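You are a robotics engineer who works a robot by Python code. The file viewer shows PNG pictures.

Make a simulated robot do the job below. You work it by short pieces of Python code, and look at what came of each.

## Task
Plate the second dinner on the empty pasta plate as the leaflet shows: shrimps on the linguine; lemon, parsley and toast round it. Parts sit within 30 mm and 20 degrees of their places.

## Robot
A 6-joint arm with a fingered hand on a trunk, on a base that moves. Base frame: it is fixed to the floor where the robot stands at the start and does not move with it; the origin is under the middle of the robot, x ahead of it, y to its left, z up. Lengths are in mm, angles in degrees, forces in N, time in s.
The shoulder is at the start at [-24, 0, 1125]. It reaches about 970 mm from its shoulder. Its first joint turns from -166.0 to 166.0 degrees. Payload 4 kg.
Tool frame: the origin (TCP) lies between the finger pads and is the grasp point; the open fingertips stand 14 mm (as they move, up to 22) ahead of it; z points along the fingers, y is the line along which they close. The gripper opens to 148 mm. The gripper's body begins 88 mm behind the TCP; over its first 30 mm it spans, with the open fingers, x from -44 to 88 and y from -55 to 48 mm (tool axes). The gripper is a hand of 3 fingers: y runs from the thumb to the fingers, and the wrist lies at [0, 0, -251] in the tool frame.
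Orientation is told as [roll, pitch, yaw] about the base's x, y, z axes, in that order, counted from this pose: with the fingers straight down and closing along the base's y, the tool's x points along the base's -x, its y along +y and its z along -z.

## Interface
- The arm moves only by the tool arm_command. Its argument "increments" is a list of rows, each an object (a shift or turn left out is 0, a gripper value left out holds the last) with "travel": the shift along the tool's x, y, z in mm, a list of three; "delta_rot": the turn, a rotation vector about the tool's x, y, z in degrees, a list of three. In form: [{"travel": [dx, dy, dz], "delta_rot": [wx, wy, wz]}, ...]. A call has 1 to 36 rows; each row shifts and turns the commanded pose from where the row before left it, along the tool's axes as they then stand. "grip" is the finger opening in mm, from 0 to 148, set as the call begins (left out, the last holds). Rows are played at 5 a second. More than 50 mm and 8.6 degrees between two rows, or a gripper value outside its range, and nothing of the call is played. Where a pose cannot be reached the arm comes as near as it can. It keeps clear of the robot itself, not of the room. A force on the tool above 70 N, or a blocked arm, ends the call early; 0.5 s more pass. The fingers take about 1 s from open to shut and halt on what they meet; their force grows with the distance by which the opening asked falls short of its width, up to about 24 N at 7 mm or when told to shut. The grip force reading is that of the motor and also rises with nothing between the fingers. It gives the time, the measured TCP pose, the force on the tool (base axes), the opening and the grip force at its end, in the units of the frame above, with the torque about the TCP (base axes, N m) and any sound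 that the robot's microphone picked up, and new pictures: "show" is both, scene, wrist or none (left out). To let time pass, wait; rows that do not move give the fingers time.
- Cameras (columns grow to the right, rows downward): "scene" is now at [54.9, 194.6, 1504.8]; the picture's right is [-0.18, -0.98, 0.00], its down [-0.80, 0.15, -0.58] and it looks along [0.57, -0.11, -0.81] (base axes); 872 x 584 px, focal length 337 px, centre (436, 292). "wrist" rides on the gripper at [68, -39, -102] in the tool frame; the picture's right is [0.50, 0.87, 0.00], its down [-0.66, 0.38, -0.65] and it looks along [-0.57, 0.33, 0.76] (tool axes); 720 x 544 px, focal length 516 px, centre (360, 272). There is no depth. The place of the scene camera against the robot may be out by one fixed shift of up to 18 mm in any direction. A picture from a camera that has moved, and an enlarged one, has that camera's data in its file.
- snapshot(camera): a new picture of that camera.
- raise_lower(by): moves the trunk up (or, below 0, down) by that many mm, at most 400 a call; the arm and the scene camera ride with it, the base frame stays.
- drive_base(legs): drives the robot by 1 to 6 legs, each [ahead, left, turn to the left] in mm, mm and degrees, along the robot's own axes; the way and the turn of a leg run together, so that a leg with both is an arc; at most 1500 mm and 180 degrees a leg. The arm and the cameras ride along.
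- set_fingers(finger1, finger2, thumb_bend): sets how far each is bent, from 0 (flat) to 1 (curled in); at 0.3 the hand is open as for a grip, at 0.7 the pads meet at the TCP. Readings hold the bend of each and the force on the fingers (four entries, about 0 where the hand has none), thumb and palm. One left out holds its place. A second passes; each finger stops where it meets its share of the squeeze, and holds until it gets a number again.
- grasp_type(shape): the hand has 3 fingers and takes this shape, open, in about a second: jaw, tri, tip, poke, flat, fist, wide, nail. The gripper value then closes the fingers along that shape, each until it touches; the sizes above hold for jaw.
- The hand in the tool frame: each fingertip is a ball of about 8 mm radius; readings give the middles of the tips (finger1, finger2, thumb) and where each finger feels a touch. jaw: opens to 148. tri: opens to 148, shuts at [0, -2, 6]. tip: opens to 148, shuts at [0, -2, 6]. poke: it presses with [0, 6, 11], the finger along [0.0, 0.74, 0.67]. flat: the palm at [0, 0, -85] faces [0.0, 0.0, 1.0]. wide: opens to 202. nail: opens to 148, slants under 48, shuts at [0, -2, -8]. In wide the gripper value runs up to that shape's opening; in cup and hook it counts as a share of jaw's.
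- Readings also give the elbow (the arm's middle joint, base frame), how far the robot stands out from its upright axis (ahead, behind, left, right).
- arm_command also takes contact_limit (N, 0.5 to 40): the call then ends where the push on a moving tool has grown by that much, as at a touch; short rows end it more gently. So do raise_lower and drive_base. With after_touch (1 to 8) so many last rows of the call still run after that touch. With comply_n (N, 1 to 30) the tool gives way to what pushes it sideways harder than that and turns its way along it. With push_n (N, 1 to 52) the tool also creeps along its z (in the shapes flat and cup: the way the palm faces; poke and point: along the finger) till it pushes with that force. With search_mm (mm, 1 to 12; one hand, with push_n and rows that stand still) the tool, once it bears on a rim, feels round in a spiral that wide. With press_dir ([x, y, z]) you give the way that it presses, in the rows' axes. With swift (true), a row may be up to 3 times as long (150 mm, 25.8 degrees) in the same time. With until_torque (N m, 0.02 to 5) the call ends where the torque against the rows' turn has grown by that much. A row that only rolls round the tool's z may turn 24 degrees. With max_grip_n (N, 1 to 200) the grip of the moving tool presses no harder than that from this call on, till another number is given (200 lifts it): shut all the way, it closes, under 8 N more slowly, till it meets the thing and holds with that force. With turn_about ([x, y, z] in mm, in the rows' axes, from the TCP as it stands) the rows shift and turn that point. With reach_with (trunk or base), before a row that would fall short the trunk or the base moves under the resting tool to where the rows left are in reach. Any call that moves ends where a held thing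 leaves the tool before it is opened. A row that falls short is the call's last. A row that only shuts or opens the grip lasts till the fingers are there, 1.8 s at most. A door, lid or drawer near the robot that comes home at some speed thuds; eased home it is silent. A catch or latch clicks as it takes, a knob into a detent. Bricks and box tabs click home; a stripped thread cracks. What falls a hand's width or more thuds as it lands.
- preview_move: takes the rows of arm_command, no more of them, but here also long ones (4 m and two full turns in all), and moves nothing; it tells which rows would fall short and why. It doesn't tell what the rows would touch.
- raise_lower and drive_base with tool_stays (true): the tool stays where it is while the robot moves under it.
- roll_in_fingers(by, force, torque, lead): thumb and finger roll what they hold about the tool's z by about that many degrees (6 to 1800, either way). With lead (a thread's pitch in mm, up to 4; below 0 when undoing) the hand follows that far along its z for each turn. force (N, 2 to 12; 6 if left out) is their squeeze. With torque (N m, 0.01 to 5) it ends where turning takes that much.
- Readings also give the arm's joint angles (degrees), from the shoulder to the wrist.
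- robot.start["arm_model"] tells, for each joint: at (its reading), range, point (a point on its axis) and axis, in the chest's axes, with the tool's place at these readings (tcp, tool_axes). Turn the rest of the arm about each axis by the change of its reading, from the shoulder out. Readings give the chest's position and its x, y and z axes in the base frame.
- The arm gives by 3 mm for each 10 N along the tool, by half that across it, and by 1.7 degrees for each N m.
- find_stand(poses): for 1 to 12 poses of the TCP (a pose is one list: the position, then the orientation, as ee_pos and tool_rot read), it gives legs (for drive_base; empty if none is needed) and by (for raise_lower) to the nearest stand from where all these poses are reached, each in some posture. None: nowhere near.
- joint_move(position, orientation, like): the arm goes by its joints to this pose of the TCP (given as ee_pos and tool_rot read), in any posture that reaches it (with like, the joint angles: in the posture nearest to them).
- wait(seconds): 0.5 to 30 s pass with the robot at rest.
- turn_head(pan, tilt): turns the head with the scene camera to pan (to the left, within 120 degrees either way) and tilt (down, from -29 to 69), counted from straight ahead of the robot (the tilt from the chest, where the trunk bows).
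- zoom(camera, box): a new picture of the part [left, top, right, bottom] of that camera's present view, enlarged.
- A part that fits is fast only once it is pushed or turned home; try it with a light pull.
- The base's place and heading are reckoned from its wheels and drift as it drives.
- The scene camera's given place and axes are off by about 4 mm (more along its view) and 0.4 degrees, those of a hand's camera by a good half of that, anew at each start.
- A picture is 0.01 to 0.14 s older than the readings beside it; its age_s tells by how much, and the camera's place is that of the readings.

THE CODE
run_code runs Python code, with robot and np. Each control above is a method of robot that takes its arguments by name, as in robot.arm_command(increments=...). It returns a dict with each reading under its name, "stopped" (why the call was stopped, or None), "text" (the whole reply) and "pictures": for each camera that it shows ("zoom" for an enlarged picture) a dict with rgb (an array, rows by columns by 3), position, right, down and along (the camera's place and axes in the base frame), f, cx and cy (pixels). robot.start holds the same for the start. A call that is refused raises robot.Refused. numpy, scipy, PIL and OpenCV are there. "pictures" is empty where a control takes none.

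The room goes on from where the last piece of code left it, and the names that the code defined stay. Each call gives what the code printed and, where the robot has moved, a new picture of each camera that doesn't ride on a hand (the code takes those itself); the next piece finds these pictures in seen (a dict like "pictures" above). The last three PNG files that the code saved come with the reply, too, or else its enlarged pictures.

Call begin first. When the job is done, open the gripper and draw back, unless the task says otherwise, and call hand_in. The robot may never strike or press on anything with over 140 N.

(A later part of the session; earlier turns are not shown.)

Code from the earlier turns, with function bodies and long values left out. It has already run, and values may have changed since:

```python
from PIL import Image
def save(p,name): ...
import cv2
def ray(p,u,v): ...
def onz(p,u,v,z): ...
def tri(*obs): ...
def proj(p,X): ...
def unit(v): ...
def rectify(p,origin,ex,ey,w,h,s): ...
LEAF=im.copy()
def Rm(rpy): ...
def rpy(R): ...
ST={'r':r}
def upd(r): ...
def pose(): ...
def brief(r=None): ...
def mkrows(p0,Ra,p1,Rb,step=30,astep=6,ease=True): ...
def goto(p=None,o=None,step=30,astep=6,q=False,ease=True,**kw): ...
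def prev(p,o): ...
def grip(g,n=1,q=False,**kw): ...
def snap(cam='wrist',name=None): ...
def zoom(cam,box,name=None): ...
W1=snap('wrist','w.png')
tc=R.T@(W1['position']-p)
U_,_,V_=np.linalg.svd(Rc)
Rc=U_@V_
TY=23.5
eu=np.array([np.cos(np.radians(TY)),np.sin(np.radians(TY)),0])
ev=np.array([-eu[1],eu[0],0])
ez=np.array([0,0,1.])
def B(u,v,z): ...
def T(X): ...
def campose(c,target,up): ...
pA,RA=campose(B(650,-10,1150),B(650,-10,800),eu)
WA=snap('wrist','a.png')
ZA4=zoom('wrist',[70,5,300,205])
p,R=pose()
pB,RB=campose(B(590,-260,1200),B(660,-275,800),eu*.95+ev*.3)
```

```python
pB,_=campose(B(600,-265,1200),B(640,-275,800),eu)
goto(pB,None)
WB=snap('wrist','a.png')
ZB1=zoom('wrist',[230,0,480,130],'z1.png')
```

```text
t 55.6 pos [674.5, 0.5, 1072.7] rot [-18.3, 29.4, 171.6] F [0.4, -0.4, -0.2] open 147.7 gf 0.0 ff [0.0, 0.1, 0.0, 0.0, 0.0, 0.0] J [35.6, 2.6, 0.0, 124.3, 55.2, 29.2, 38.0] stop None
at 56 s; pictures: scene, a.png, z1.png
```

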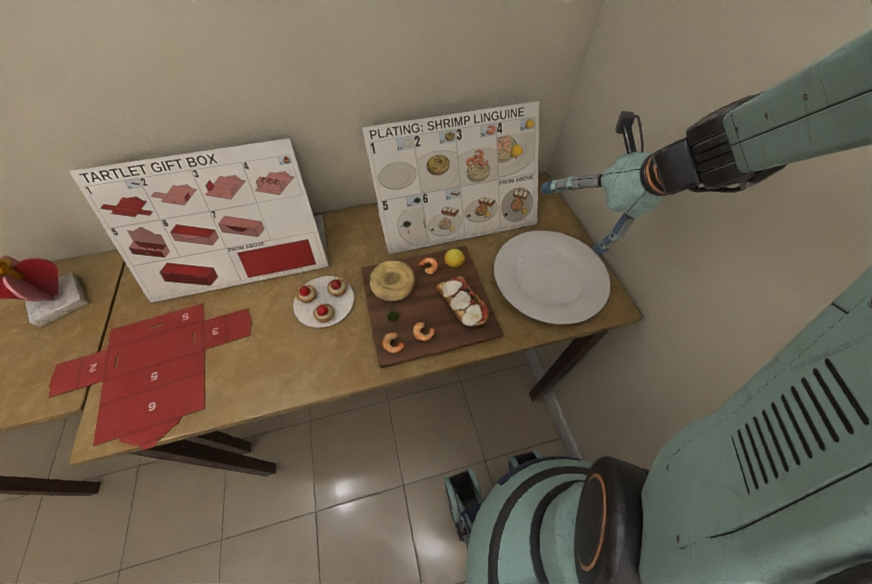

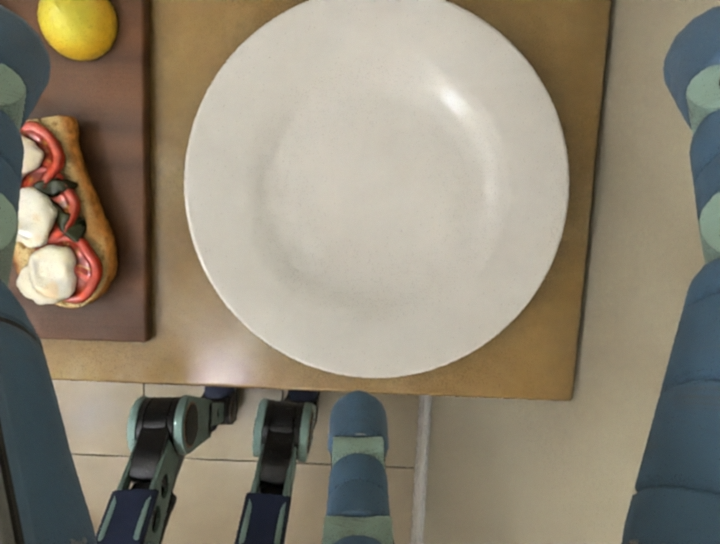

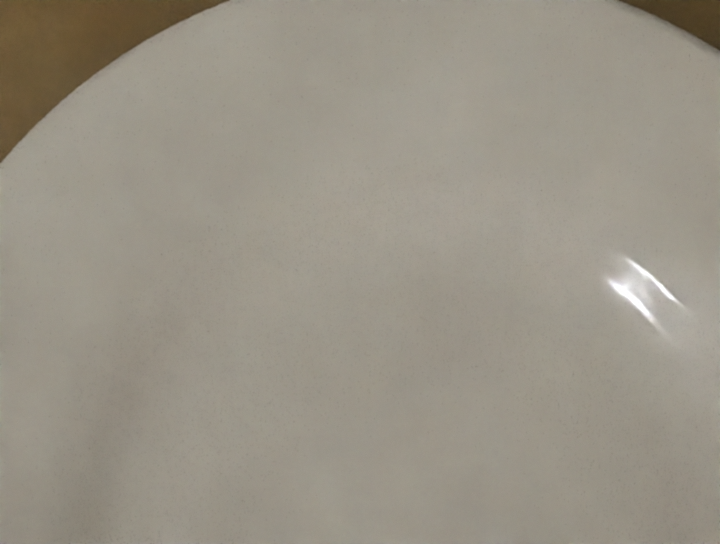

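```python
goto(B(620,-100,1040),[0,0,-130],astep=7)
goto(B(630,-70,960),[0,0,-96.5],astep=7)
WC=snap('wrist','a.png')
goto(B(630,190,1010),[0,0,-96.5],astep=7,step=40)
goto(B(630,190,950),None)
WD=snap('wrist','b.png')
goto(B(600,100,1000),None)
goto(B(490,20,930),[0,0,45],astep=8)
WE=snap('wrist','c.png')
```

```text
t 58.2 pos [610.4, 155.9, 1041.8] rot [0.2, 0.0, -129.8] F [0.5, 0.5, -0.9] open 147.7 gf 0.1 ff [0.0, 0.1, 0.0, 0.0, 0.1, 0.1] J [4.5, 11.1, 0.0, 108.1, 0.6, 53.1, 58.8] stop None
t 60.0 pos [604.5, 186.7, 958.7] rot [-0.2, -0.3, -96.9] F [1.2, -0.2, 0.3] open 147.7 gf 0.0 ff [0.0, 0.0, 0.0, 0.0, 0.1, 0.0] J [0.3, 19.4, 0.0, 111.1, 0.0, 42.1, 30.3] stop None
t 62.3 pos [499.6, 425.7, 1012.4] rot [-0.2, 0.5, -96.4] F [-0.1, 0.6, 0.1] open 147.7 gf 0.1 ff [0.1, 0.1, 0.1, 0.0, 0.0, 0.0] J [-30.2, 23.9, 0.0, 94.2, -4.3, 55.0, 62.5] stop None
t 63.7 pos [504.3, 424.7, 947.8] rot [-0.3, 0.5, -96.4] F [1.0, -1.7, 0.0] open 147.7 gf 0.1 ff [0.0, 0.1, 0.0, 0.0, 0.0, 0.1] J [-29.2, 29.3, 0.0, 96.8, -4.5, 47.0, 62.2] stop None
t 65.2 pos [510.6, 332.2, 1003.1] rot [-0.1, 0.3, -96.3] F [0.4, 0.1, -1.0] open 147.7 gf 0.1 ff [0.0, 0.1, 0.0, 0.1, 0.1, 0.0] J [-21.9, 16.1, 0.0, 108.6, -3.6, 48.0, 54.2] stop None
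t 69.6 pos [439.9, 213.5, 929.0] rot [0.1, 0.0, 44.9] F [-0.4, -0.3, -0.1] open 147.7 gf 0.1 ff [0.0, 0.1, 0.1, 0.0, 0.0, 0.0] J [-15.5, 9.8, 0.0, 136.5, -4.5, 26.4, -91.7] stop None
at 70 s; pictures: scene, a.png, b.png, c.png
```

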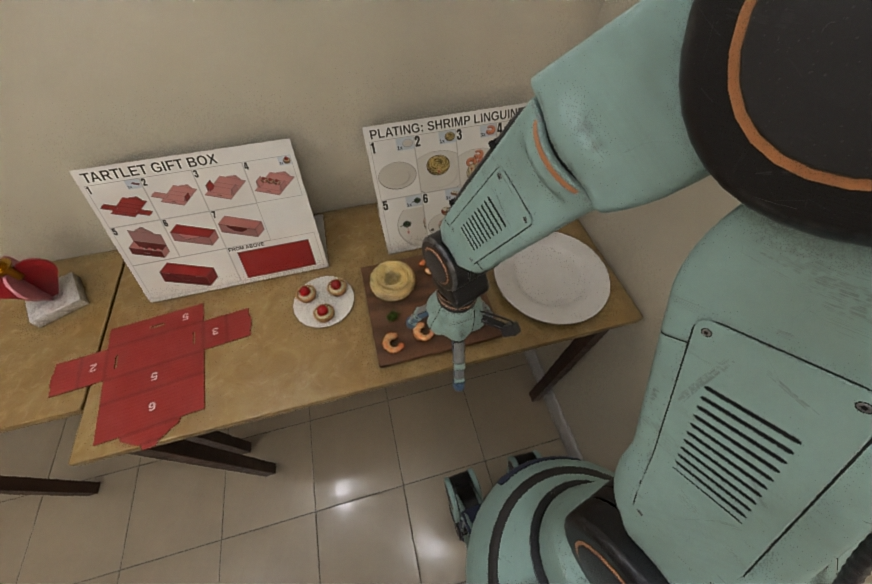

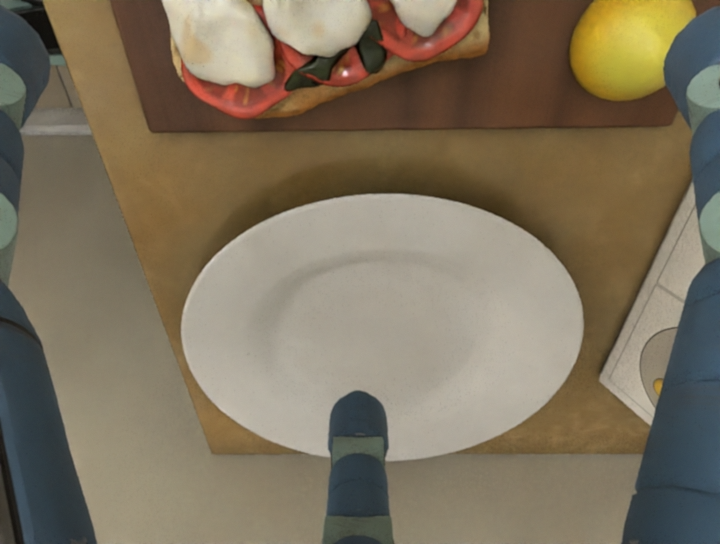

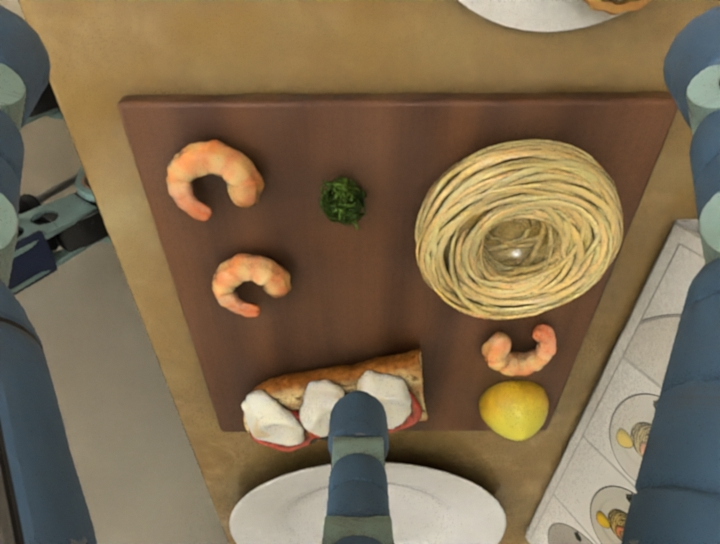

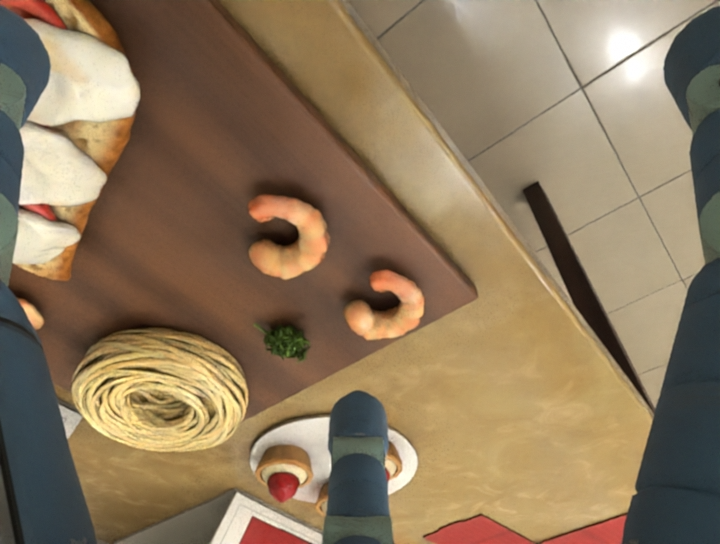

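```python
from scipy.optimize import least_squares
def tt(n,*o):
    x,e=tri(*o); print(n,T(x),e); return x
tt('board FL',(WA,93,403),(WD,119,105),(WE,477,297))
tt('board FR',(WA,489,415),(WB,147,341),(WC,151,131),(WD,220,431),(W1,445,44))
tt('board BR',(WA,517,18),(WC,672,125),(WD,548,428),(W1,283,296))
tt('table corner',(WB,572,400),(WC,213,453))
tt('parsley',(WA,158,255),(WD,343,201),(WE,287,342),(W1,581,283))
tt('stem end',(WA,191,246),(WD,357,229),(WE,256,324))
tt('s1 head',(WA,145,327),(WD,246,191),(WE,359,316),(W1,633,252))
tt('s1 tail',(WA,166,367),(WD,202,212),(WE,381,280))
tt('s2 head',(WA,240,319),(WD,278,284),(WE,264,254),(W1,568,229))
tt('s2 tail',(WA,274,348),(WD,251,310),(WE,261,208))
tt('s3 head',(WA,330,105),(WD,496,347),(W1,418,308))
tt('s3 tail',(WA,315,63),(WD,544,333),(W1,421,331))
tt('lemon',(WA,449,71),(WD,514,410),(W1,338,295))
tt('nest',(WA,182,106),(WD,519,229),(WE,160,389),(W1,502,339))
tt('toast corner L',(WA,333,188),(WD,421,351),(WE,70,280),(W1,452,278))
tt('toast corner R',(WA,446,178),(WB,77,118),(WC,488,53),(W1,376,255))
rim=[(WB,[(184,185),(569,190),(376,377),(240,47),(519,50),(236,316),(518,316),(300,3),(455,3)]),
     (WC,[(181,325),(583,322),(385,193),(400,461),(250,229),(520,229),(250,432),(520,425)]),
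     (WA,[(553,265),(600,127),(600,390)]),(W1,[(342,80),(175,244),(290,205),(60,214)]),(WD,[(230,525),(505,520),(400,463)])]
def res(x):
    return [np.linalg.norm(T(onz(p,u,v,x[2]))[:2]-x[:2])-x[3] for p,L in rim for u,v in L]
s=least_squares(res,[630,-280,805,140]); print(s.x,np.array(s.fun))
```

```text
board FL [517.5 167.4 810.1] [1.  0.3 1.3]
board FR [ 519.2 -110.5  809.5] [1.3 3.1 1.3 1.9 3.2]
board BR [ 789.6 -108.8  807.3] [0.7 1.7 1.4 2.4]
table corner [ 484.  -448.6  797.9] [0.7 0.7]
parsley [624.4 118.7 818.4] [1.1 0.5 1.2 1.3]
stem end [631.4  98.4 815.5] [0.6 0.2 0.7]
s1 head [574.6 126.9 820.9] [1.4 0.7 0.7 1.4]
s1 tail [548.8 113.1 820.4] [0.5 0.1 0.5]
s2 head [584.5  61.7 820.4] [2.5 0.5 2.1 1.1]
s2 tail [565.5  39.9 820.8] [1.  0.5 1.3]
s3 head [725.    7.  820.3] [2.8 1.5 1.9]
s3 tail [750.   22.2 822.9] [2.5 1.8 3.4]
lemon [750.8 -67.2 818.3] [1.7 1.4 1.6]
nest [720.2 101.8 820.8] [2.  0.7 4.2 3. ]
toast corner L [673.8   5.9 825.8] [0.7 1.  1.2 0.5]
toast corner R [684.2 -65.9 826.9] [1.2 0.6 1.4 0.7]
[ 642.9 -282.   821.1  140.5] [ 2.5 -1.7 -0.6  1.6 -0.3  1.4 -0.7  2.3  0.9  0.3  0.1  1.5  0.2  0.6  0.4  1.4  1.9 -0.5  0.2 -1.7 -1.1 -3.6 -4.5  0.5  0.2 -2.   0.8]
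at 70 s; pictures: none, as the robot has not moved
```

```python
import matplotlib; matplotlib.use('Agg')
```

```text
Traceback (most recent call last):
  File "code14", line 2, in <module>
    import matplotlib; matplotlib.use('Agg')
    ^^^^^^^^^^^^^^^^^
ModuleNotFoundError: No module named 'matplotlib'
at 70 s; pictures: none, as the robot has not moved
```

```python
from PIL import ImageDraw
PC=np.array([642.9,-282.0])
def top(p,u,v,z,half,s):
    return rectify(p,B(u+half,v+half,z),-ev,-eu,2*half,2*half,s)
def grid(im,u,v,half,s,step=20):
    I=Image.fromarray(im).convert('RGB'); D=ImageDraw.Draw(I,'RGBA')
    for k in np.arange(np.ceil((u-half)/step)*step,u+half,step):
        y=(u+half-k)*s; D.line([(0,y),(I.size[0],y)],fill=(0,255,255,70)); D.text((2,y),str(int(k)),fill=(0,255,255,255))
    for k in np.arange(np.ceil((v-half)/step)*step,v+half,step):
        x=(v+half-k)*s; D.line([(x,0),(x,I.size[1])],fill=(0,255,255,70)); D.text((x+2,2),str(int(k)),fill=(0,255,255,255))
    return np.array(I)
LS=140/227.5
def leaf(u,v,half,s):
    X,Y=np.meshgrid(np.arange(int(2*half*s))/s,np.arange(int(2*half*s))/s)
    uu=u+half-Y; vv=v+half-X
    return cv2.remap(LEAF,(489.5-vv/LS-.5).astype(np.float32),(432.5-uu/LS-.5).astype(np.float32),cv2.INTER_CUBIC)
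Image.fromarray(grid((leaf(0,0,150,3.3)*1.4).clip(0,255).astype(np.uint8),0,0,150,3.3)).save('a.png')
Image.fromarray(grid(top(WA,655,30,819,150,3.3),655,30,150,3.3)).save('b.png')
print(T(WA['position']))
```

```text
[ 659.9  -10.3 1160.9]
at 70 s; pictures: a.png, b.png
```

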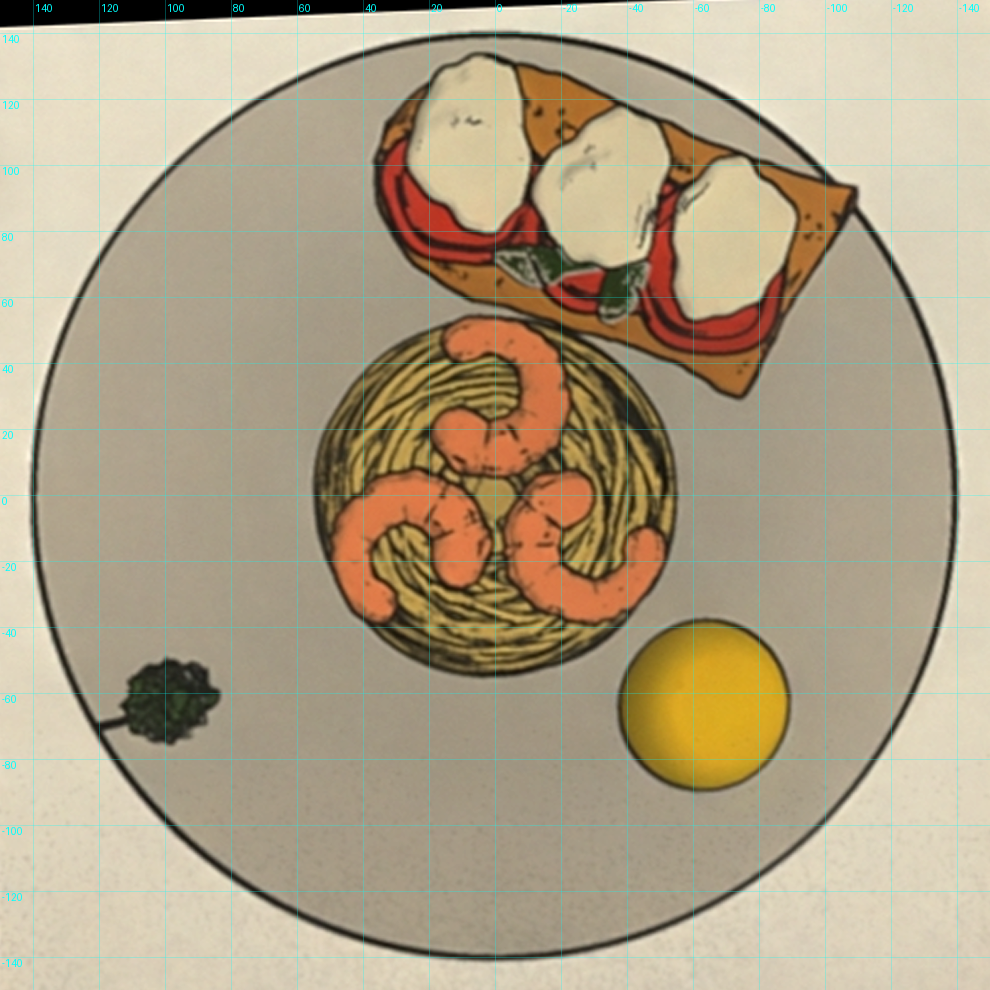

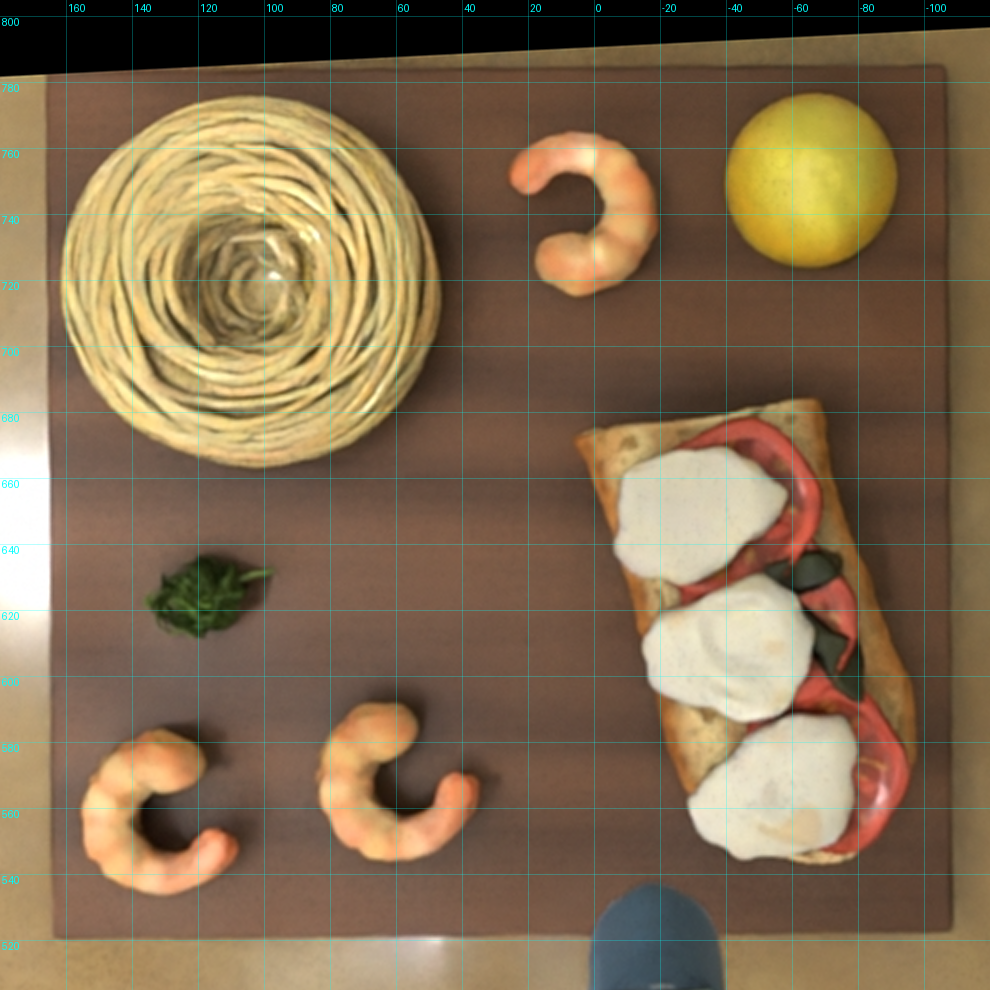

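```python
from scipy import ndimage as ni
s=4
def mask_leaf_shrimps():
    im=leaf(0,0,60,s).astype(float)
    m=(im[...,0]>1.5*im[...,1])&(im[...,0]>90)
    m=ni.binary_closing(m,iterations=2); m=ni.binary_opening(m,iterations=3); m=ni.binary_fill_holes(m)
    lab,n=ni.label(m); out=[]
    for i in range(1,n+1):
        k=lab==i
        if k.sum()>3000:
            k=ni.binary_dilation(k,iterations=2)
            y,x=np.nonzero(k); out.append(np.stack([60-(y+.5)/s,60-(x+.5)/s],1))
    return out
LSH=mask_leaf_shrimps()
for k in LSH: print(len(k)/s/s,k.mean(0))
def mask_real(p,u,v,z,half=35):
    im=top(p,u,v,z,half,s).astype(float)
    g=im[...,0]
    th,_=cv2.threshold(g.astype(np.uint8),0,255,cv2.THRESH_OTSU)
    m=ni.binary_fill_holes(ni.binary_opening(g>th,iterations=3))
    lab,n=ni.label(m); k=lab==1+np.argmax([(lab==i).sum() for i in range(1,n+1)])
    y,x=np.nonzero(k); return np.stack([u+half-(y+.5)/s,v+half-(x+.5)/s],1)
RSH=[mask_real(WA,560,132,819,30),mask_real(WA,568,60,819,30),mask_real(WA,740,4,819,30)]
for k in RSH: print(len(k)/s/s,k.mean(0))
def rot2(a): a=np.radians(a); return np.array([[np.cos(a),-np.sin(a)],[np.sin(a),np.cos(a)]])
def ras(P):
    I=np.zeros((160,160),bool); q=((P+40)*2).astype(int).clip(0,159); I[q[:,0],q[:,1]]=1; return I
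def match(A,Bq):
    b=ras(Bq-Bq.mean(0)); a=A-A.mean(0); sc=[]
    for t in range(-180,180):
        k=ras(a@rot2(t).T); sc.append((k&b).sum()/(k|b).sum())
    i=np.argmax(sc); return i-180,round(sc[i],2)
for i,A in enumerate(RSH): print(i,[match(A,Bq) for Bq in LSH])
a=(leaf(0,0,60,6)*1.4).clip(0,255).astype(np.uint8)
b=top(ZA4,719,100,832,60,6)
Image.fromarray(np.hstack([a,b])).save('a.png')
```

```text
1166.5 [28.6 -3.3]
1167.75 [-12.7  26.5]
1163.125 [-17.9 -24.1]
1108.25 [555.9 136.2]
1132.4375 [565.3  64.1]
1151.875 [741.3   1.4]
0 [(np.int64(146), np.float64(0.91)), (np.int64(-92), np.float64(0.91)), (np.int64(28), np.float64(0.9))]
1 [(np.int64(127), np.float64(0.92)), (np.int64(-112), np.float64(0.92)), (np.int64(8), np.float64(0.92))]
2 [(np.int64(-24), np.float64(0.92)), (np.int64(95), np.float64(0.92)), (np.int64(-144), np.float64(0.93))]
at 70 s; pictures: a.png
```

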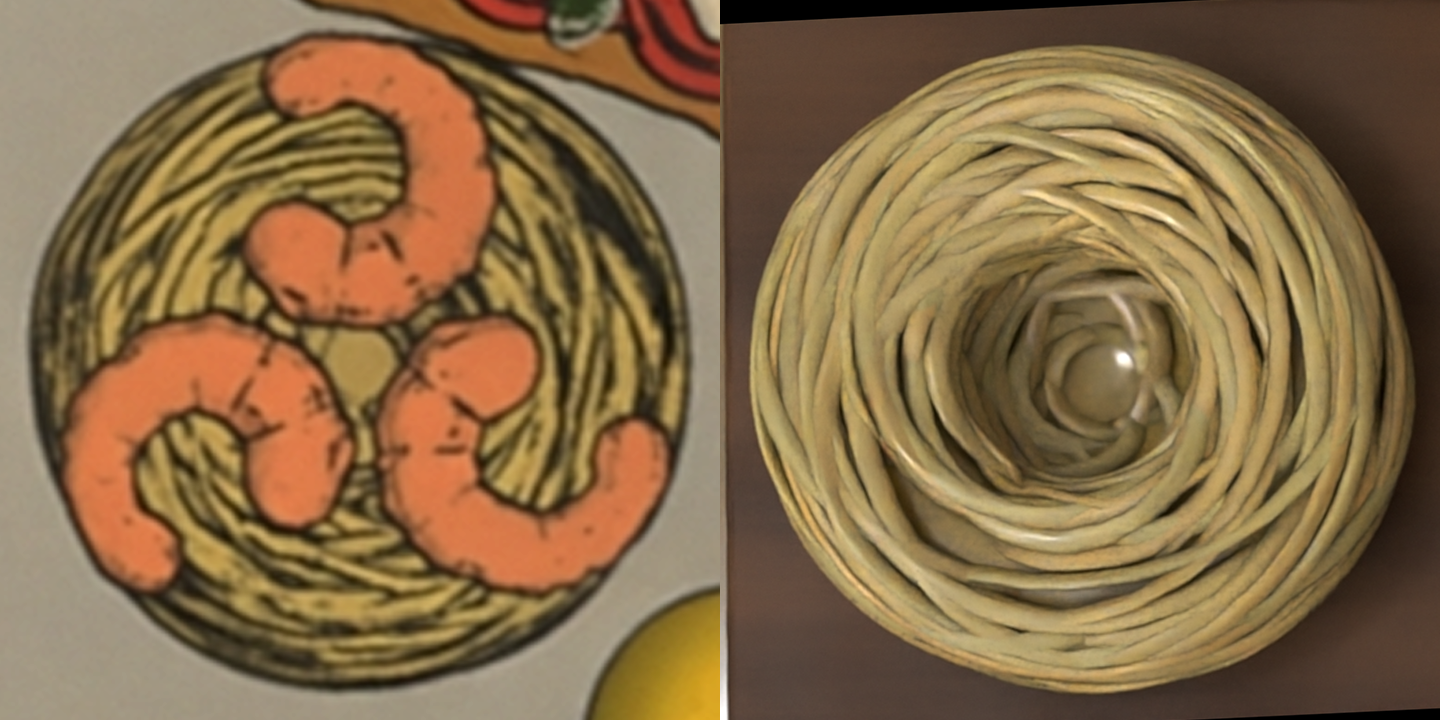

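```python
def hp(im,s1,s2):
    g=im.astype(float)[...,:2].mean(2); g=np.log(g+10); return ni.gaussian_filter(g,s1)-ni.gaussian_filter(g,s2)
a=leaf(0,0,60,4); A=hp(a,2,8)
yy,xx=np.mgrid[:480,:480]; rr=np.hypot(yy-240,xx-240)/4
sm=ni.binary_dilation(ni.binary_opening((a[...,0]>1.5*a[...,1].astype(float))&(a[...,0]>90),iterations=2),iterations=14)
M=(rr>18)&(rr<46)&~sm
best=[]
for z in [835,842,849]:
    c=T(onz(WA,182,106,z))
    b=hp(top(ZA4,c[0],c[1],z,70,4),2,8).astype(np.float32)
    for t in range(-180,180,3):
        br=cv2.warpAffine(b,cv2.getRotationMatrix2D((280,280),t,1),(560,560))[20:540,20:540]
        cc=cv2.matchTemplate(br,(A*M).astype(np.float32),cv2.TM_CCORR)/np.sqrt((A*A*M).sum()*cv2.matchTemplate(br*br,M.astype(np.float32),cv2.TM_CCORR))
        best.append((round(float(cc.max()),3),t,z))
print(sorted(best)[::-1][:15])
# side views
ZE=zoom('wrist',[50,300,270,470],'z1.png')
for z in [820,825,830,835,840,845]:
    print(z,[T(onz(p,*q,z))[:2] for p,q in [(WA,(180,106)),(WD,(519,243)),(WE,(160,404)),(W1,(503,346))]])
```

```text
[(0.498, -180, 842), (0.452, 177, 842), (0.449, -177, 842), (0.344, -174, 842), (0.328, -180, 849), (0.323, 177, 849), (0.313, 174, 842), (0.307, -177, 849), (0.296, -33, 849), (0.295, -36, 849), (0.284, -39, 849), (0.282, -30, 849), (0.267, 174, 849), (0.264, 156, 849), (0.259, -36, 842)]
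820 [array([721. , 105.3]), array([722.2,  92.3]), array([737.9, 109.6]), array([725.5, 111.3])]
825 [array([720.1, 103.6]), array([720.2,  96.1]), array([730.8, 106. ]), array([721.6, 106.6])]
830 [array([719.2, 101.9]), array([718.2,  99.9]), array([723.8, 102.5]), array([717.7, 101.9])]
835 [array([718.3, 100.2]), array([716.3, 103.7]), array([716.7,  98.9]), array([713.8,  97.2])]
840 [array([717.4,  98.5]), array([714.3, 107.5]), array([709.7,  95.3]), array([709.9,  92.5])]
845 [array([716.5,  96.8]), array([712.4, 111.3]), array([702.6,  91.7]), array([706. ,  87.8])]
at 70 s; pictures: z1.png
```

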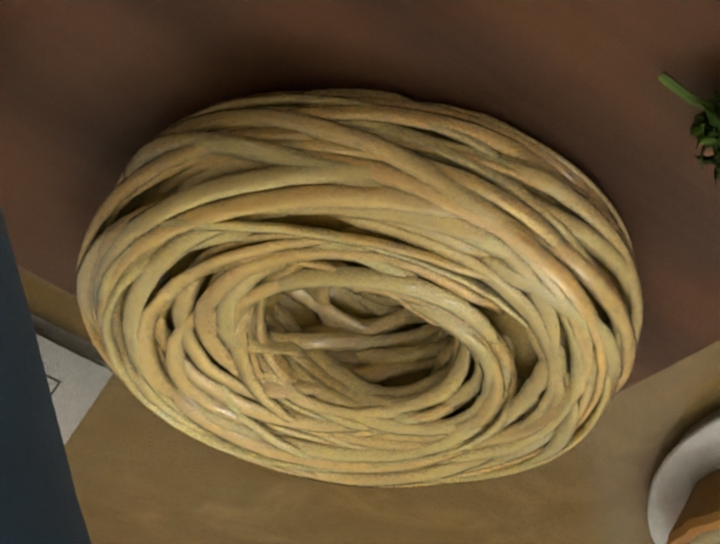

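```python
tt('leaflet BL',(W1,433,375),(WD,676,219))
tt('leaflet BR',(W1,39,223),(WC,600,379))
def G(u,v,z,yaw=None,**kw):
    if yaw is None: yaw=ST['r']['tool_rot'][2]
    return goto(B(u,v,z),[0,0,yaw],**kw)
def where():
    p,R=pose(); print('T',T(p),'rot',ST['r']['tool_rot'],'tips',[T(p+R@np.array(t)) for t in ST['r']['fingertips']])
G(640,80,930,83.5)
G(719,102,890,83.5,grip=138)
where()
Wn=snap('wrist','a.png')
zoom('scene',[320,190,530,370],'b.png')
```

```text
leaflet BL [820.1  94.2 799.3] [0.7 0.7]
leaflet BR [ 821.7 -329.1  799.8] [0.8 0.8]
t 71.8 pos [555.7, 329.2, 929.9] rot [-0.3, -0.2, 83.5] F [0.7, 0.5, -0.2] open 147.7 gf 0.1 ff [0.0, 0.1, 0.0, 0.0, 0.0, 0.0] J [-17.6, 26.5, 0.0, 105.1, -3.5, 41.0, -129.6] stop None
t 73.4 pos [618.6, 380.1, 889.5] rot [0.2, 0.3, 83.6] F [0.2, 0.1, -0.4] open 135.4 gf 0.1 ff [0.0, 0.1, 0.0, 0.0, 0.1, 0.1] J [-17.1, 40.2, 0.0, 86.0, -3.0, 46.8, -130.7] stop None
T [718.9 101.9 889.5] rot [0.2, 0.3, 83.6] tips [array([652.7,  63.5, 884.5]), array([718.3, 178.2, 883.1]), array([785.7,  63.4, 883.6])]
at 73 s; pictures: scene, a.png, b.png
```

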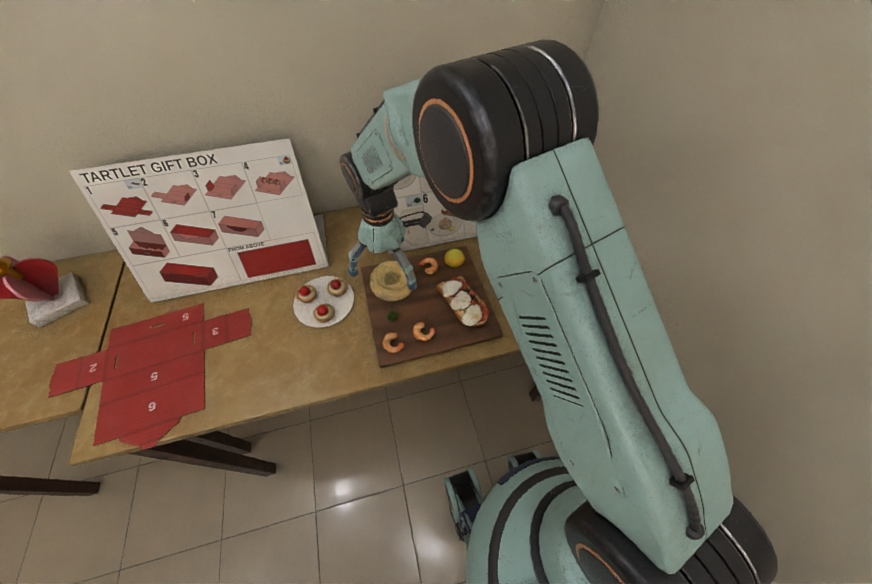

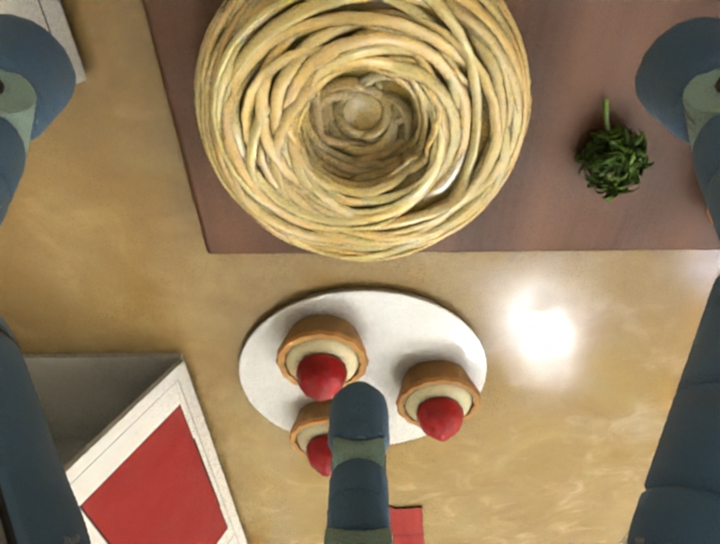

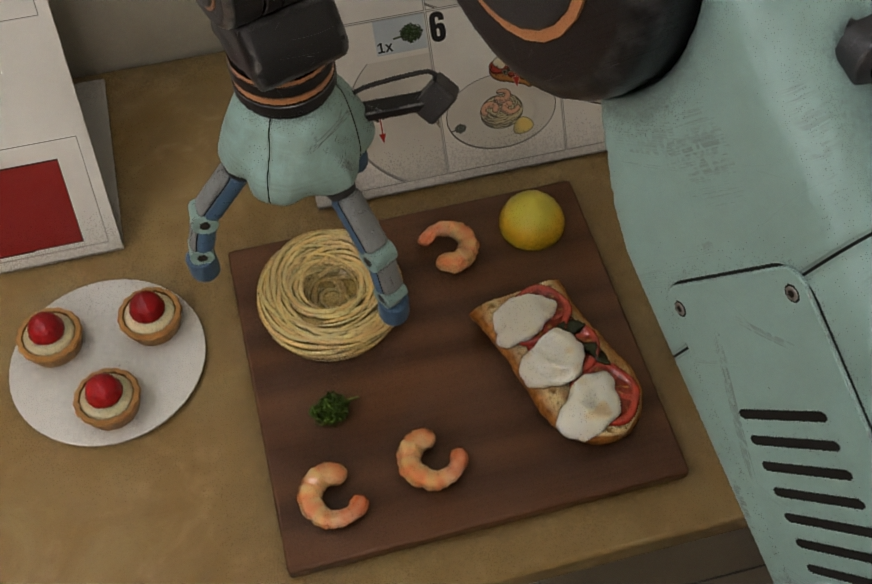

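```python
tt('nest floor',(Wn,362,110),(WA,186,105))
for z in (820,825,830): print(z,[T(onz(Wn,*q,z)) for q in [(195,90),(531,90),(365,261)]])
G(719,102,850)
r=G(719,102,818,step=4,contact_limit=2.5)
where()
```

```text
nest floor [719.   96.4 830.2] [1.8 1.8]
820 [array([774.6,  91.9, 820. ]), array([660.8,  92.1, 820. ]), array([716.7, 167.1, 820. ])]
825 [array([773. ,  89.9, 825. ]), array([662.5,  90.2, 825. ]), array([716.7, 163. , 825. ])]
830 [array([771.4,  88. , 830. ]), array([664.2,  88.2, 830. ]), array([716.8, 158.9, 830. ])]
t 74.3 pos [617.4, 379.7, 849.7] rot [-0.2, -0.3, 83.5] F [-0.6, -0.1, 0.3] open 135.4 gf 0.0 ff [0.0, 0.1, 0.1, 0.0, 0.1, 0.0] J [-16.9, 43.8, 0.0, 86.6, -3.1, 42.0, -130.7] stop None
t 76.6 pos [618.3, 380.6, 825.3] rot [-0.2, 0.3, 83.5] F [0.4, 0.7, 3.2] open 137.5 gf 0.1 ff [1.5, 0.0, 0.0, 0.0, 0.5, 0.0] J [-16.9, 46.9, 0.0, 85.5, -3.9, 40.5, -129.9] stop stopped in row 9: the force on the tool changed by as much as was asked; the commanded pose now lies on the row's line, as far along as the tool got
   ! touch: [[68.7, 41.4, 13.0], -, [-0.4, -76.7, 13.6]]
T [718.8 102.5 825.3] rot [-0.2, 0.3, 83.5] tips [array([651.8,  64.6, 820.1]), array([718.4, 178.8, 818.6]), array([786.1,  63.5, 819.5])]
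at 77 s; pictures: scene
```

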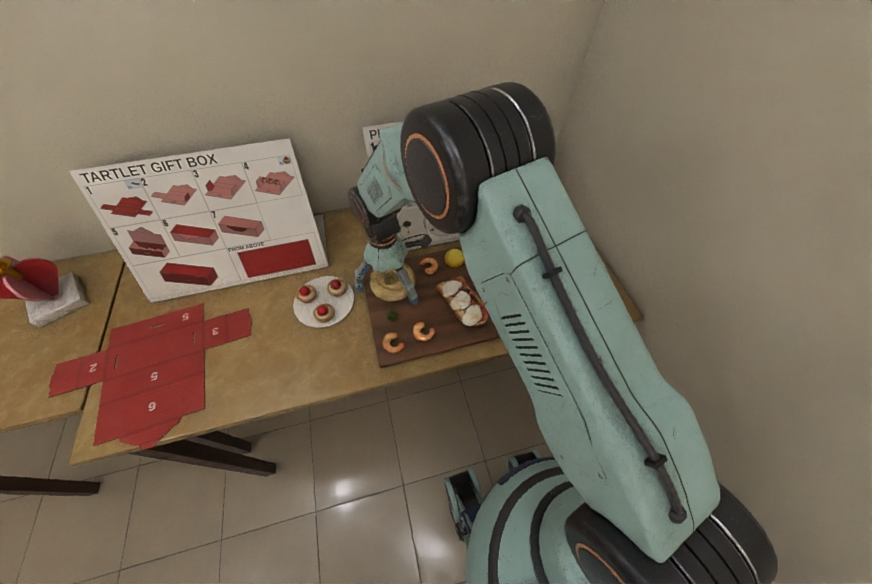

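```python
G(718.5,101.5,829.5,83.5,step=4)
r=grip(95,n=6,max_grip_n=7)
where()
snap('wrist','a.png')
```

```text
t 77.3 pos [621.2, 378.5, 829.2] rot [-0.1, -0.2, 83.5] F [-0.3, -0.4, 0.3] open 137.0 gf 0.1 ff [0.0, 0.0, 0.0, 0.1, 0.0, 0.0] J [-16.6, 46.3, 0.0, 85.8, -3.2, 40.4, -130.8] stop None
t 79.5 pos [621.3, 378.7, 828.8] rot [-0.1, -0.2, 83.5] F [-0.3, 0.5, 0.4] open 100.2 gf 7.0 ff [6.5, 6.2, 0.0, 0.1, 5.6, 0.0] J [-16.6, 46.4, 0.0, 85.9, -3.2, 40.3, -130.8] stop None
   ! touch: [[47.3, 25.0, 3.7], [-44.1, 26.1, 4.2], [-0.2, -56.1, 3.6]]
T [720.8  99.5 828.8] rot [-0.1, -0.2, 83.5] tips [array([670.2,  70.6, 823. ]), array([721. , 155.7, 822. ]), array([773.7,  68.8, 822.5])]
at 80 s; pictures: scene, a.png
```

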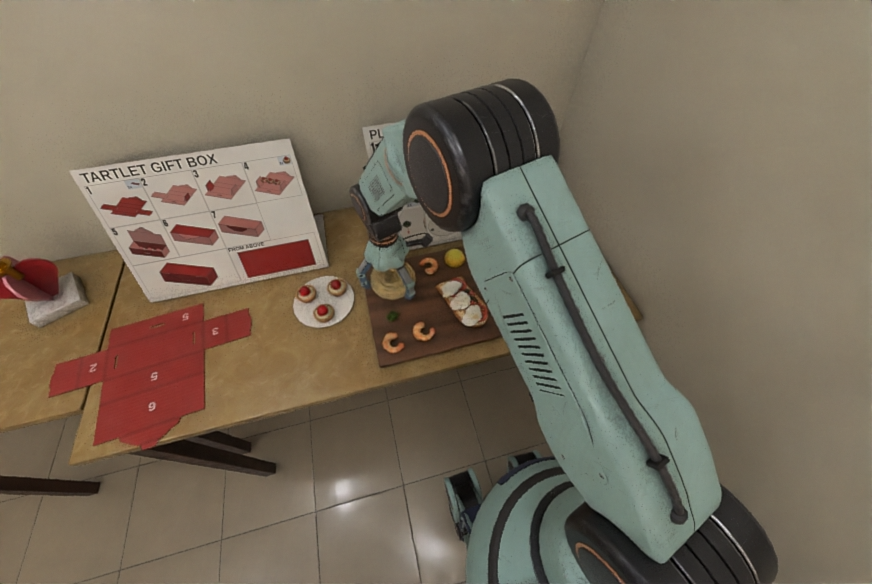

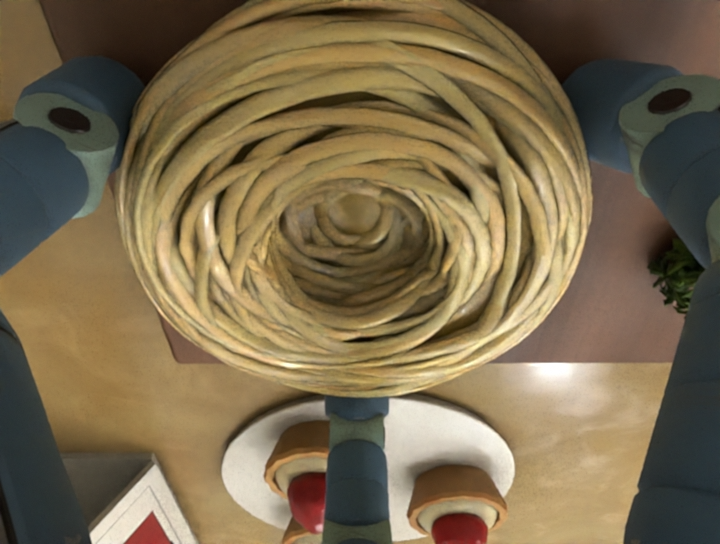

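```python
r0=upd(robot.wait(seconds=0.8)); print(r0['contact_force'])
G(720,100,850,83.5,step=6)
G(715,100,900,83.5,step=15)
r1=upd(robot.wait(seconds=0.8)); print(r1['contact_force'])
snap('wrist','a.png')
```

```text
[0.3, 0.1, 0.5]
t 82.1 pos [618.7, 378.5, 849.7] rot [0.3, -0.1, 83.5] F [-0.3, -1.1, -2.1] open 99.7 gf 7.5 ff [6.1, 6.3, 0.0, 0.0, 6.5, 0.0] J [-16.7, 44.2, 0.0, 86.0, -2.7, 42.8, -131.2] stop None
   ! touch: [[46.2, 25.2, 5.0], [-44.1, 25.2, 4.6], [-1.1, -56.9, 4.2]]
t 83.6 pos [615.2, 377.0, 901.4] rot [0.3, 0.3, 83.4] F [-0.6, -0.8, -1.3] open 99.2 gf 7.4 ff [6.3, 5.7, 0.0, 0.0, 6.7, 0.0] J [-17.1, 38.7, 0.0, 86.9, -3.1, 47.6, -130.7] stop None
   ! touch: [[47.8, 23.8, 4.7], [-43.8, 25.5, 4.0], [-1.6, -55.8, 4.2]]
[0.0, -0.1, -1.3]
at 84 s; pictures: scene, a.png
```

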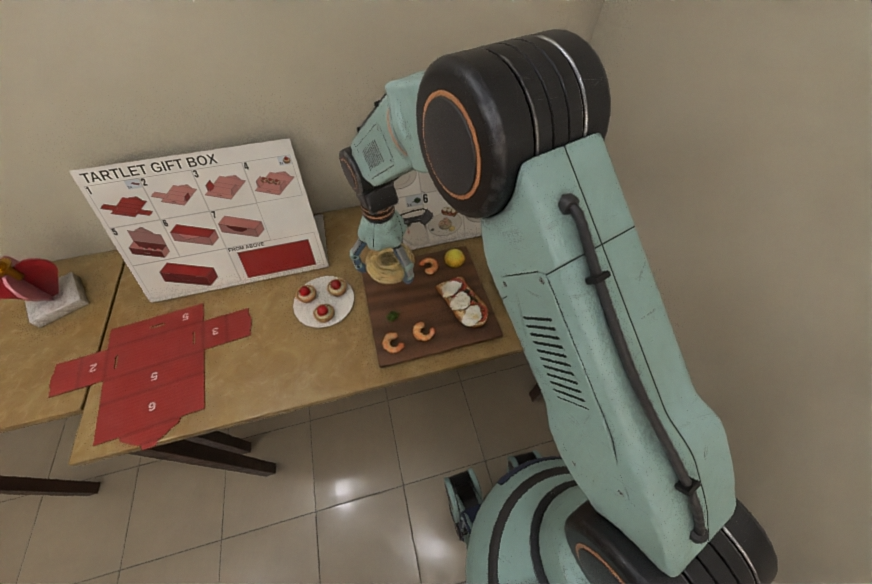

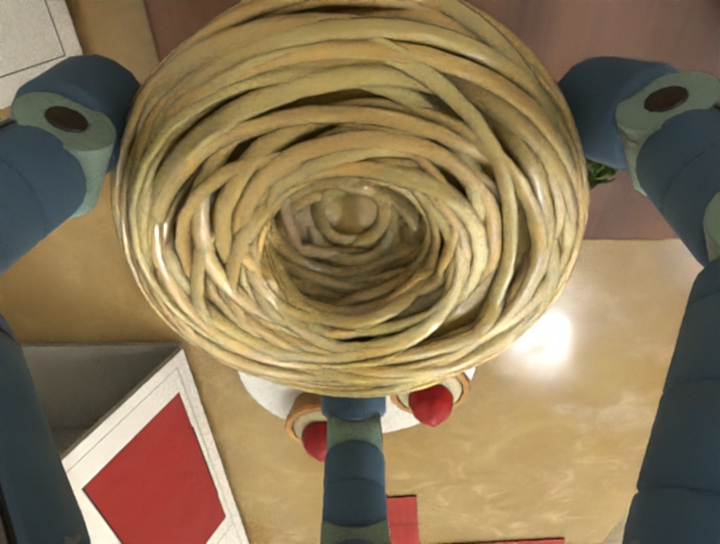

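```python
G(650,-80,915,-6.5,step=20,astep=5)
G(643,-282,890,-96.5,step=20,astep=5)
where()
Wp=snap('wrist','a.png')
zoom('scene',[450,190,660,350],'b.png')
```

```text
t 88.6 pos [629.2, 186.0, 913.4] rot [0.2, -0.3, -6.2] F [-0.1, 0.2, -1.7] open 98.6 gf 7.6 ff [6.6, 5.3, 0.0, 0.1, 7.1, 0.0] J [1.7, 26.5, 0.0, 108.2, 0.3, 37.3, -61.9] stop None
   ! touch: [[46.1, 23.1, 4.0], [-44.2, 23.8, 3.4], [-2.2, -57.0, 3.5]]
t 93.3 pos [702.0, -2.2, 891.2] rot [-0.2, 0.1, -96.6] F [0.4, 0.7, -1.8] open 98.5 gf 7.1 ff [6.5, 5.2, 0.0, 0.1, 6.7, 0.1] J [24.8, 33.8, 0.0, 99.9, 5.1, 39.7, 1.8] stop None
   ! touch: [[45.9, 23.4, 4.0], [-43.9, 24.1, 4.4], [-0.9, -56.6, 3.4]]
T [ 642.9 -281.9  891.2] rot [-0.2, 0.1, -96.6] tips [array([ 690.8, -252.1,  884.7]), array([ 639.6, -337.5,  885. ]), array([ 589.5, -250.8,  885.4])]
at 93 s; pictures: scene, a.png, b.png
```

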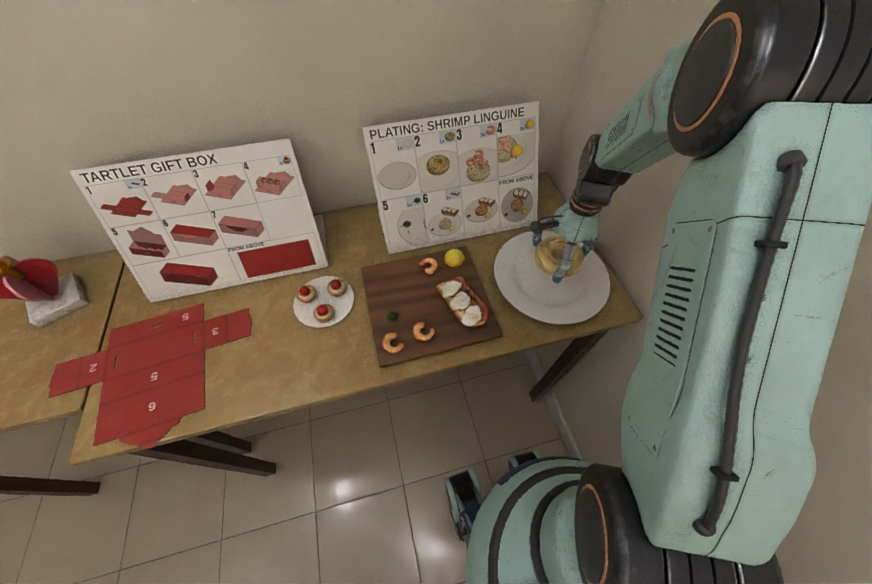

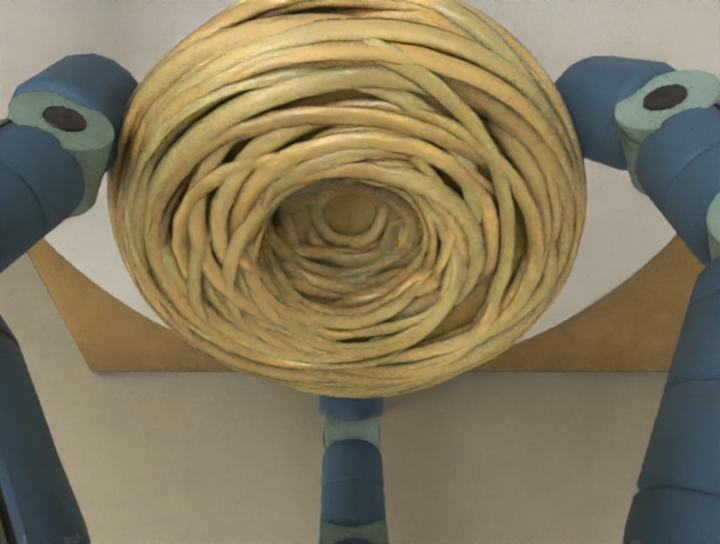

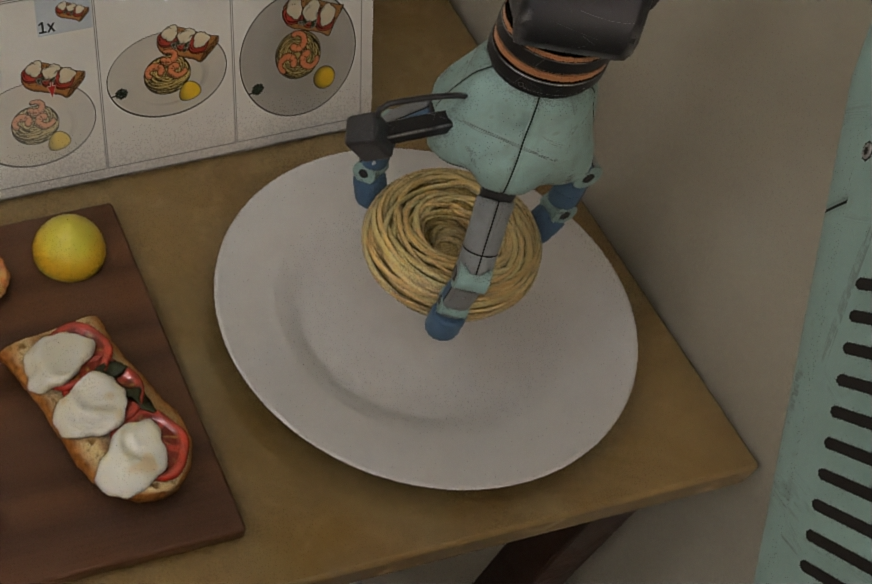

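```python
G(645,-283.5,845,-96.5,step=15)
r=G(645,-283.5,812,-96.5,step=3,contact_limit=2.5)
r1=upd(robot.wait(seconds=0.6)); print(r1['contact_force']); where()
```

```text
t 94.7 pos [704.3, -1.6, 845.0] rot [0.1, -0.2, -96.5] F [-0.5, -0.7, -1.6] open 98.5 gf 7.2 ff [6.4, 5.2, 0.0, 0.0, 6.8, 0.0] J [24.4, 39.0, 0.0, 99.4, 5.2, 34.6, 1.8] stop None
   ! touch: [[46.1, 22.9, 4.1], [-43.1, 23.9, 4.1], [-0.6, -57.1, 4.8]]
t 97.5 pos [704.2, -3.1, 821.7] rot [0.2, -0.2, -96.5] F [0.5, 0.2, -1.5] open 98.1 gf 6.6 ff [5.5, 5.7, 0.0, 0.0, 6.6, 0.0] J [24.4, 41.7, 0.0, 99.0, 5.5, 32.3, 1.5] stop stopped in row 11: the force on the tool changed by as much as was asked; the commanded pose now lies on the row's line, as far along as the tool got
   ! touch: [[45.9, 23.2, 4.0], [-44.5, 22.5, 4.6], [-1.4, -56.5, 2.5]]
[0.0, 0.3, -1.6]
T [ 643.9 -282.8  821. ] rot [0.2, -0.2, -96.5] tips [array([ 691.1, -252.4,  815. ]), array([ 641.6, -338.2,  816.2]), array([ 590.5, -251.9,  814.8])]
at 98 s; pictures: scene
```

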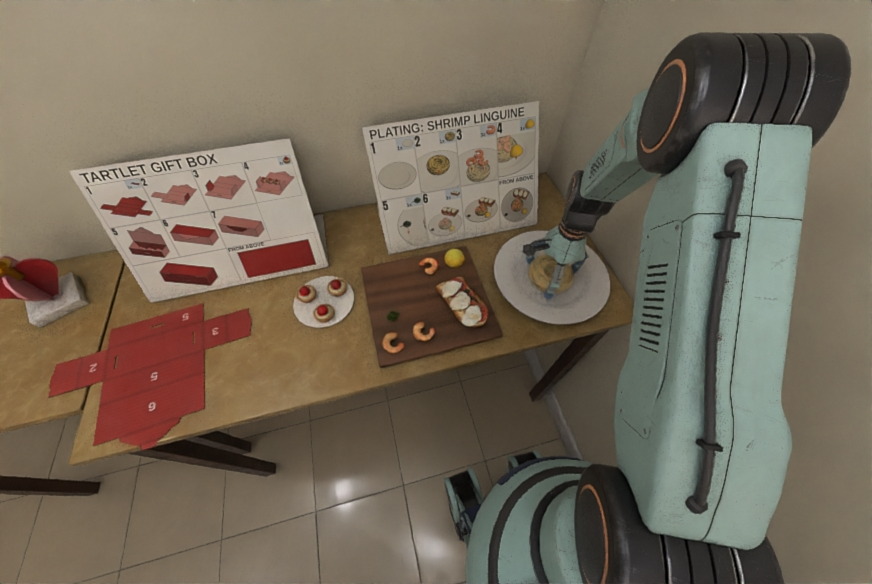

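```python
grip(108,n=2)
grip(124,n=2)
G(644,-283,880,-96.5,step=10)
grip(148,q=True)
G(644,-190,930,-96.5)
Wq=snap('wrist','a.png')
Zq=zoom('wrist',[220,120,500,330],'b.png')
```

```text
t 99.5 pos [703.2, -2.6, 821.2] rot [0.2, -0.2, -96.5] F [-1.1, 0.3, -1.0] open 107.8 gf 0.1 ff [0.0, 0.0, 0.1, 0.0, 0.5, 0.0] J [24.4, 41.7, 0.0, 99.2, 5.5, 32.2, 1.5] stop None
   ! touch: [-, -, [-0.6, -56.4, 3.3]]
t 100.6 pos [703.3, -2.6, 821.3] rot [0.2, -0.2, -96.5] F [0.5, -0.2, -0.2] open 124.4 gf 0.1 ff [0.1, 0.0, 0.1, 0.0, 0.1, 0.0] J [24.4, 41.7, 0.0, 99.1, 5.5, 32.2, 1.5] stop None
t 102.5 pos [704.1, -3.8, 881.0] rot [0.1, 0.3, -96.5] F [-0.5, -0.1, 0.3] open 124.4 gf 0.1 ff [0.1, 0.1, 0.0, 0.0, 0.1, 0.1] J [25.0, 35.1, 0.0, 99.5, 5.6, 38.5, 1.1] stop None
t 104.9 pos [665.3, 82.5, 929.6] rot [0.1, -0.2, -96.6] F [-0.1, -0.4, 0.5] open 147.8 gf 0.2 ff [0.0, 0.0, 0.0, 0.1, 0.0, 0.1] J [14.9, 26.0, 0.0, 105.9, 2.9, 40.9, 13.4] stop None
at 105 s; pictures: scene, a.png, b.png
```

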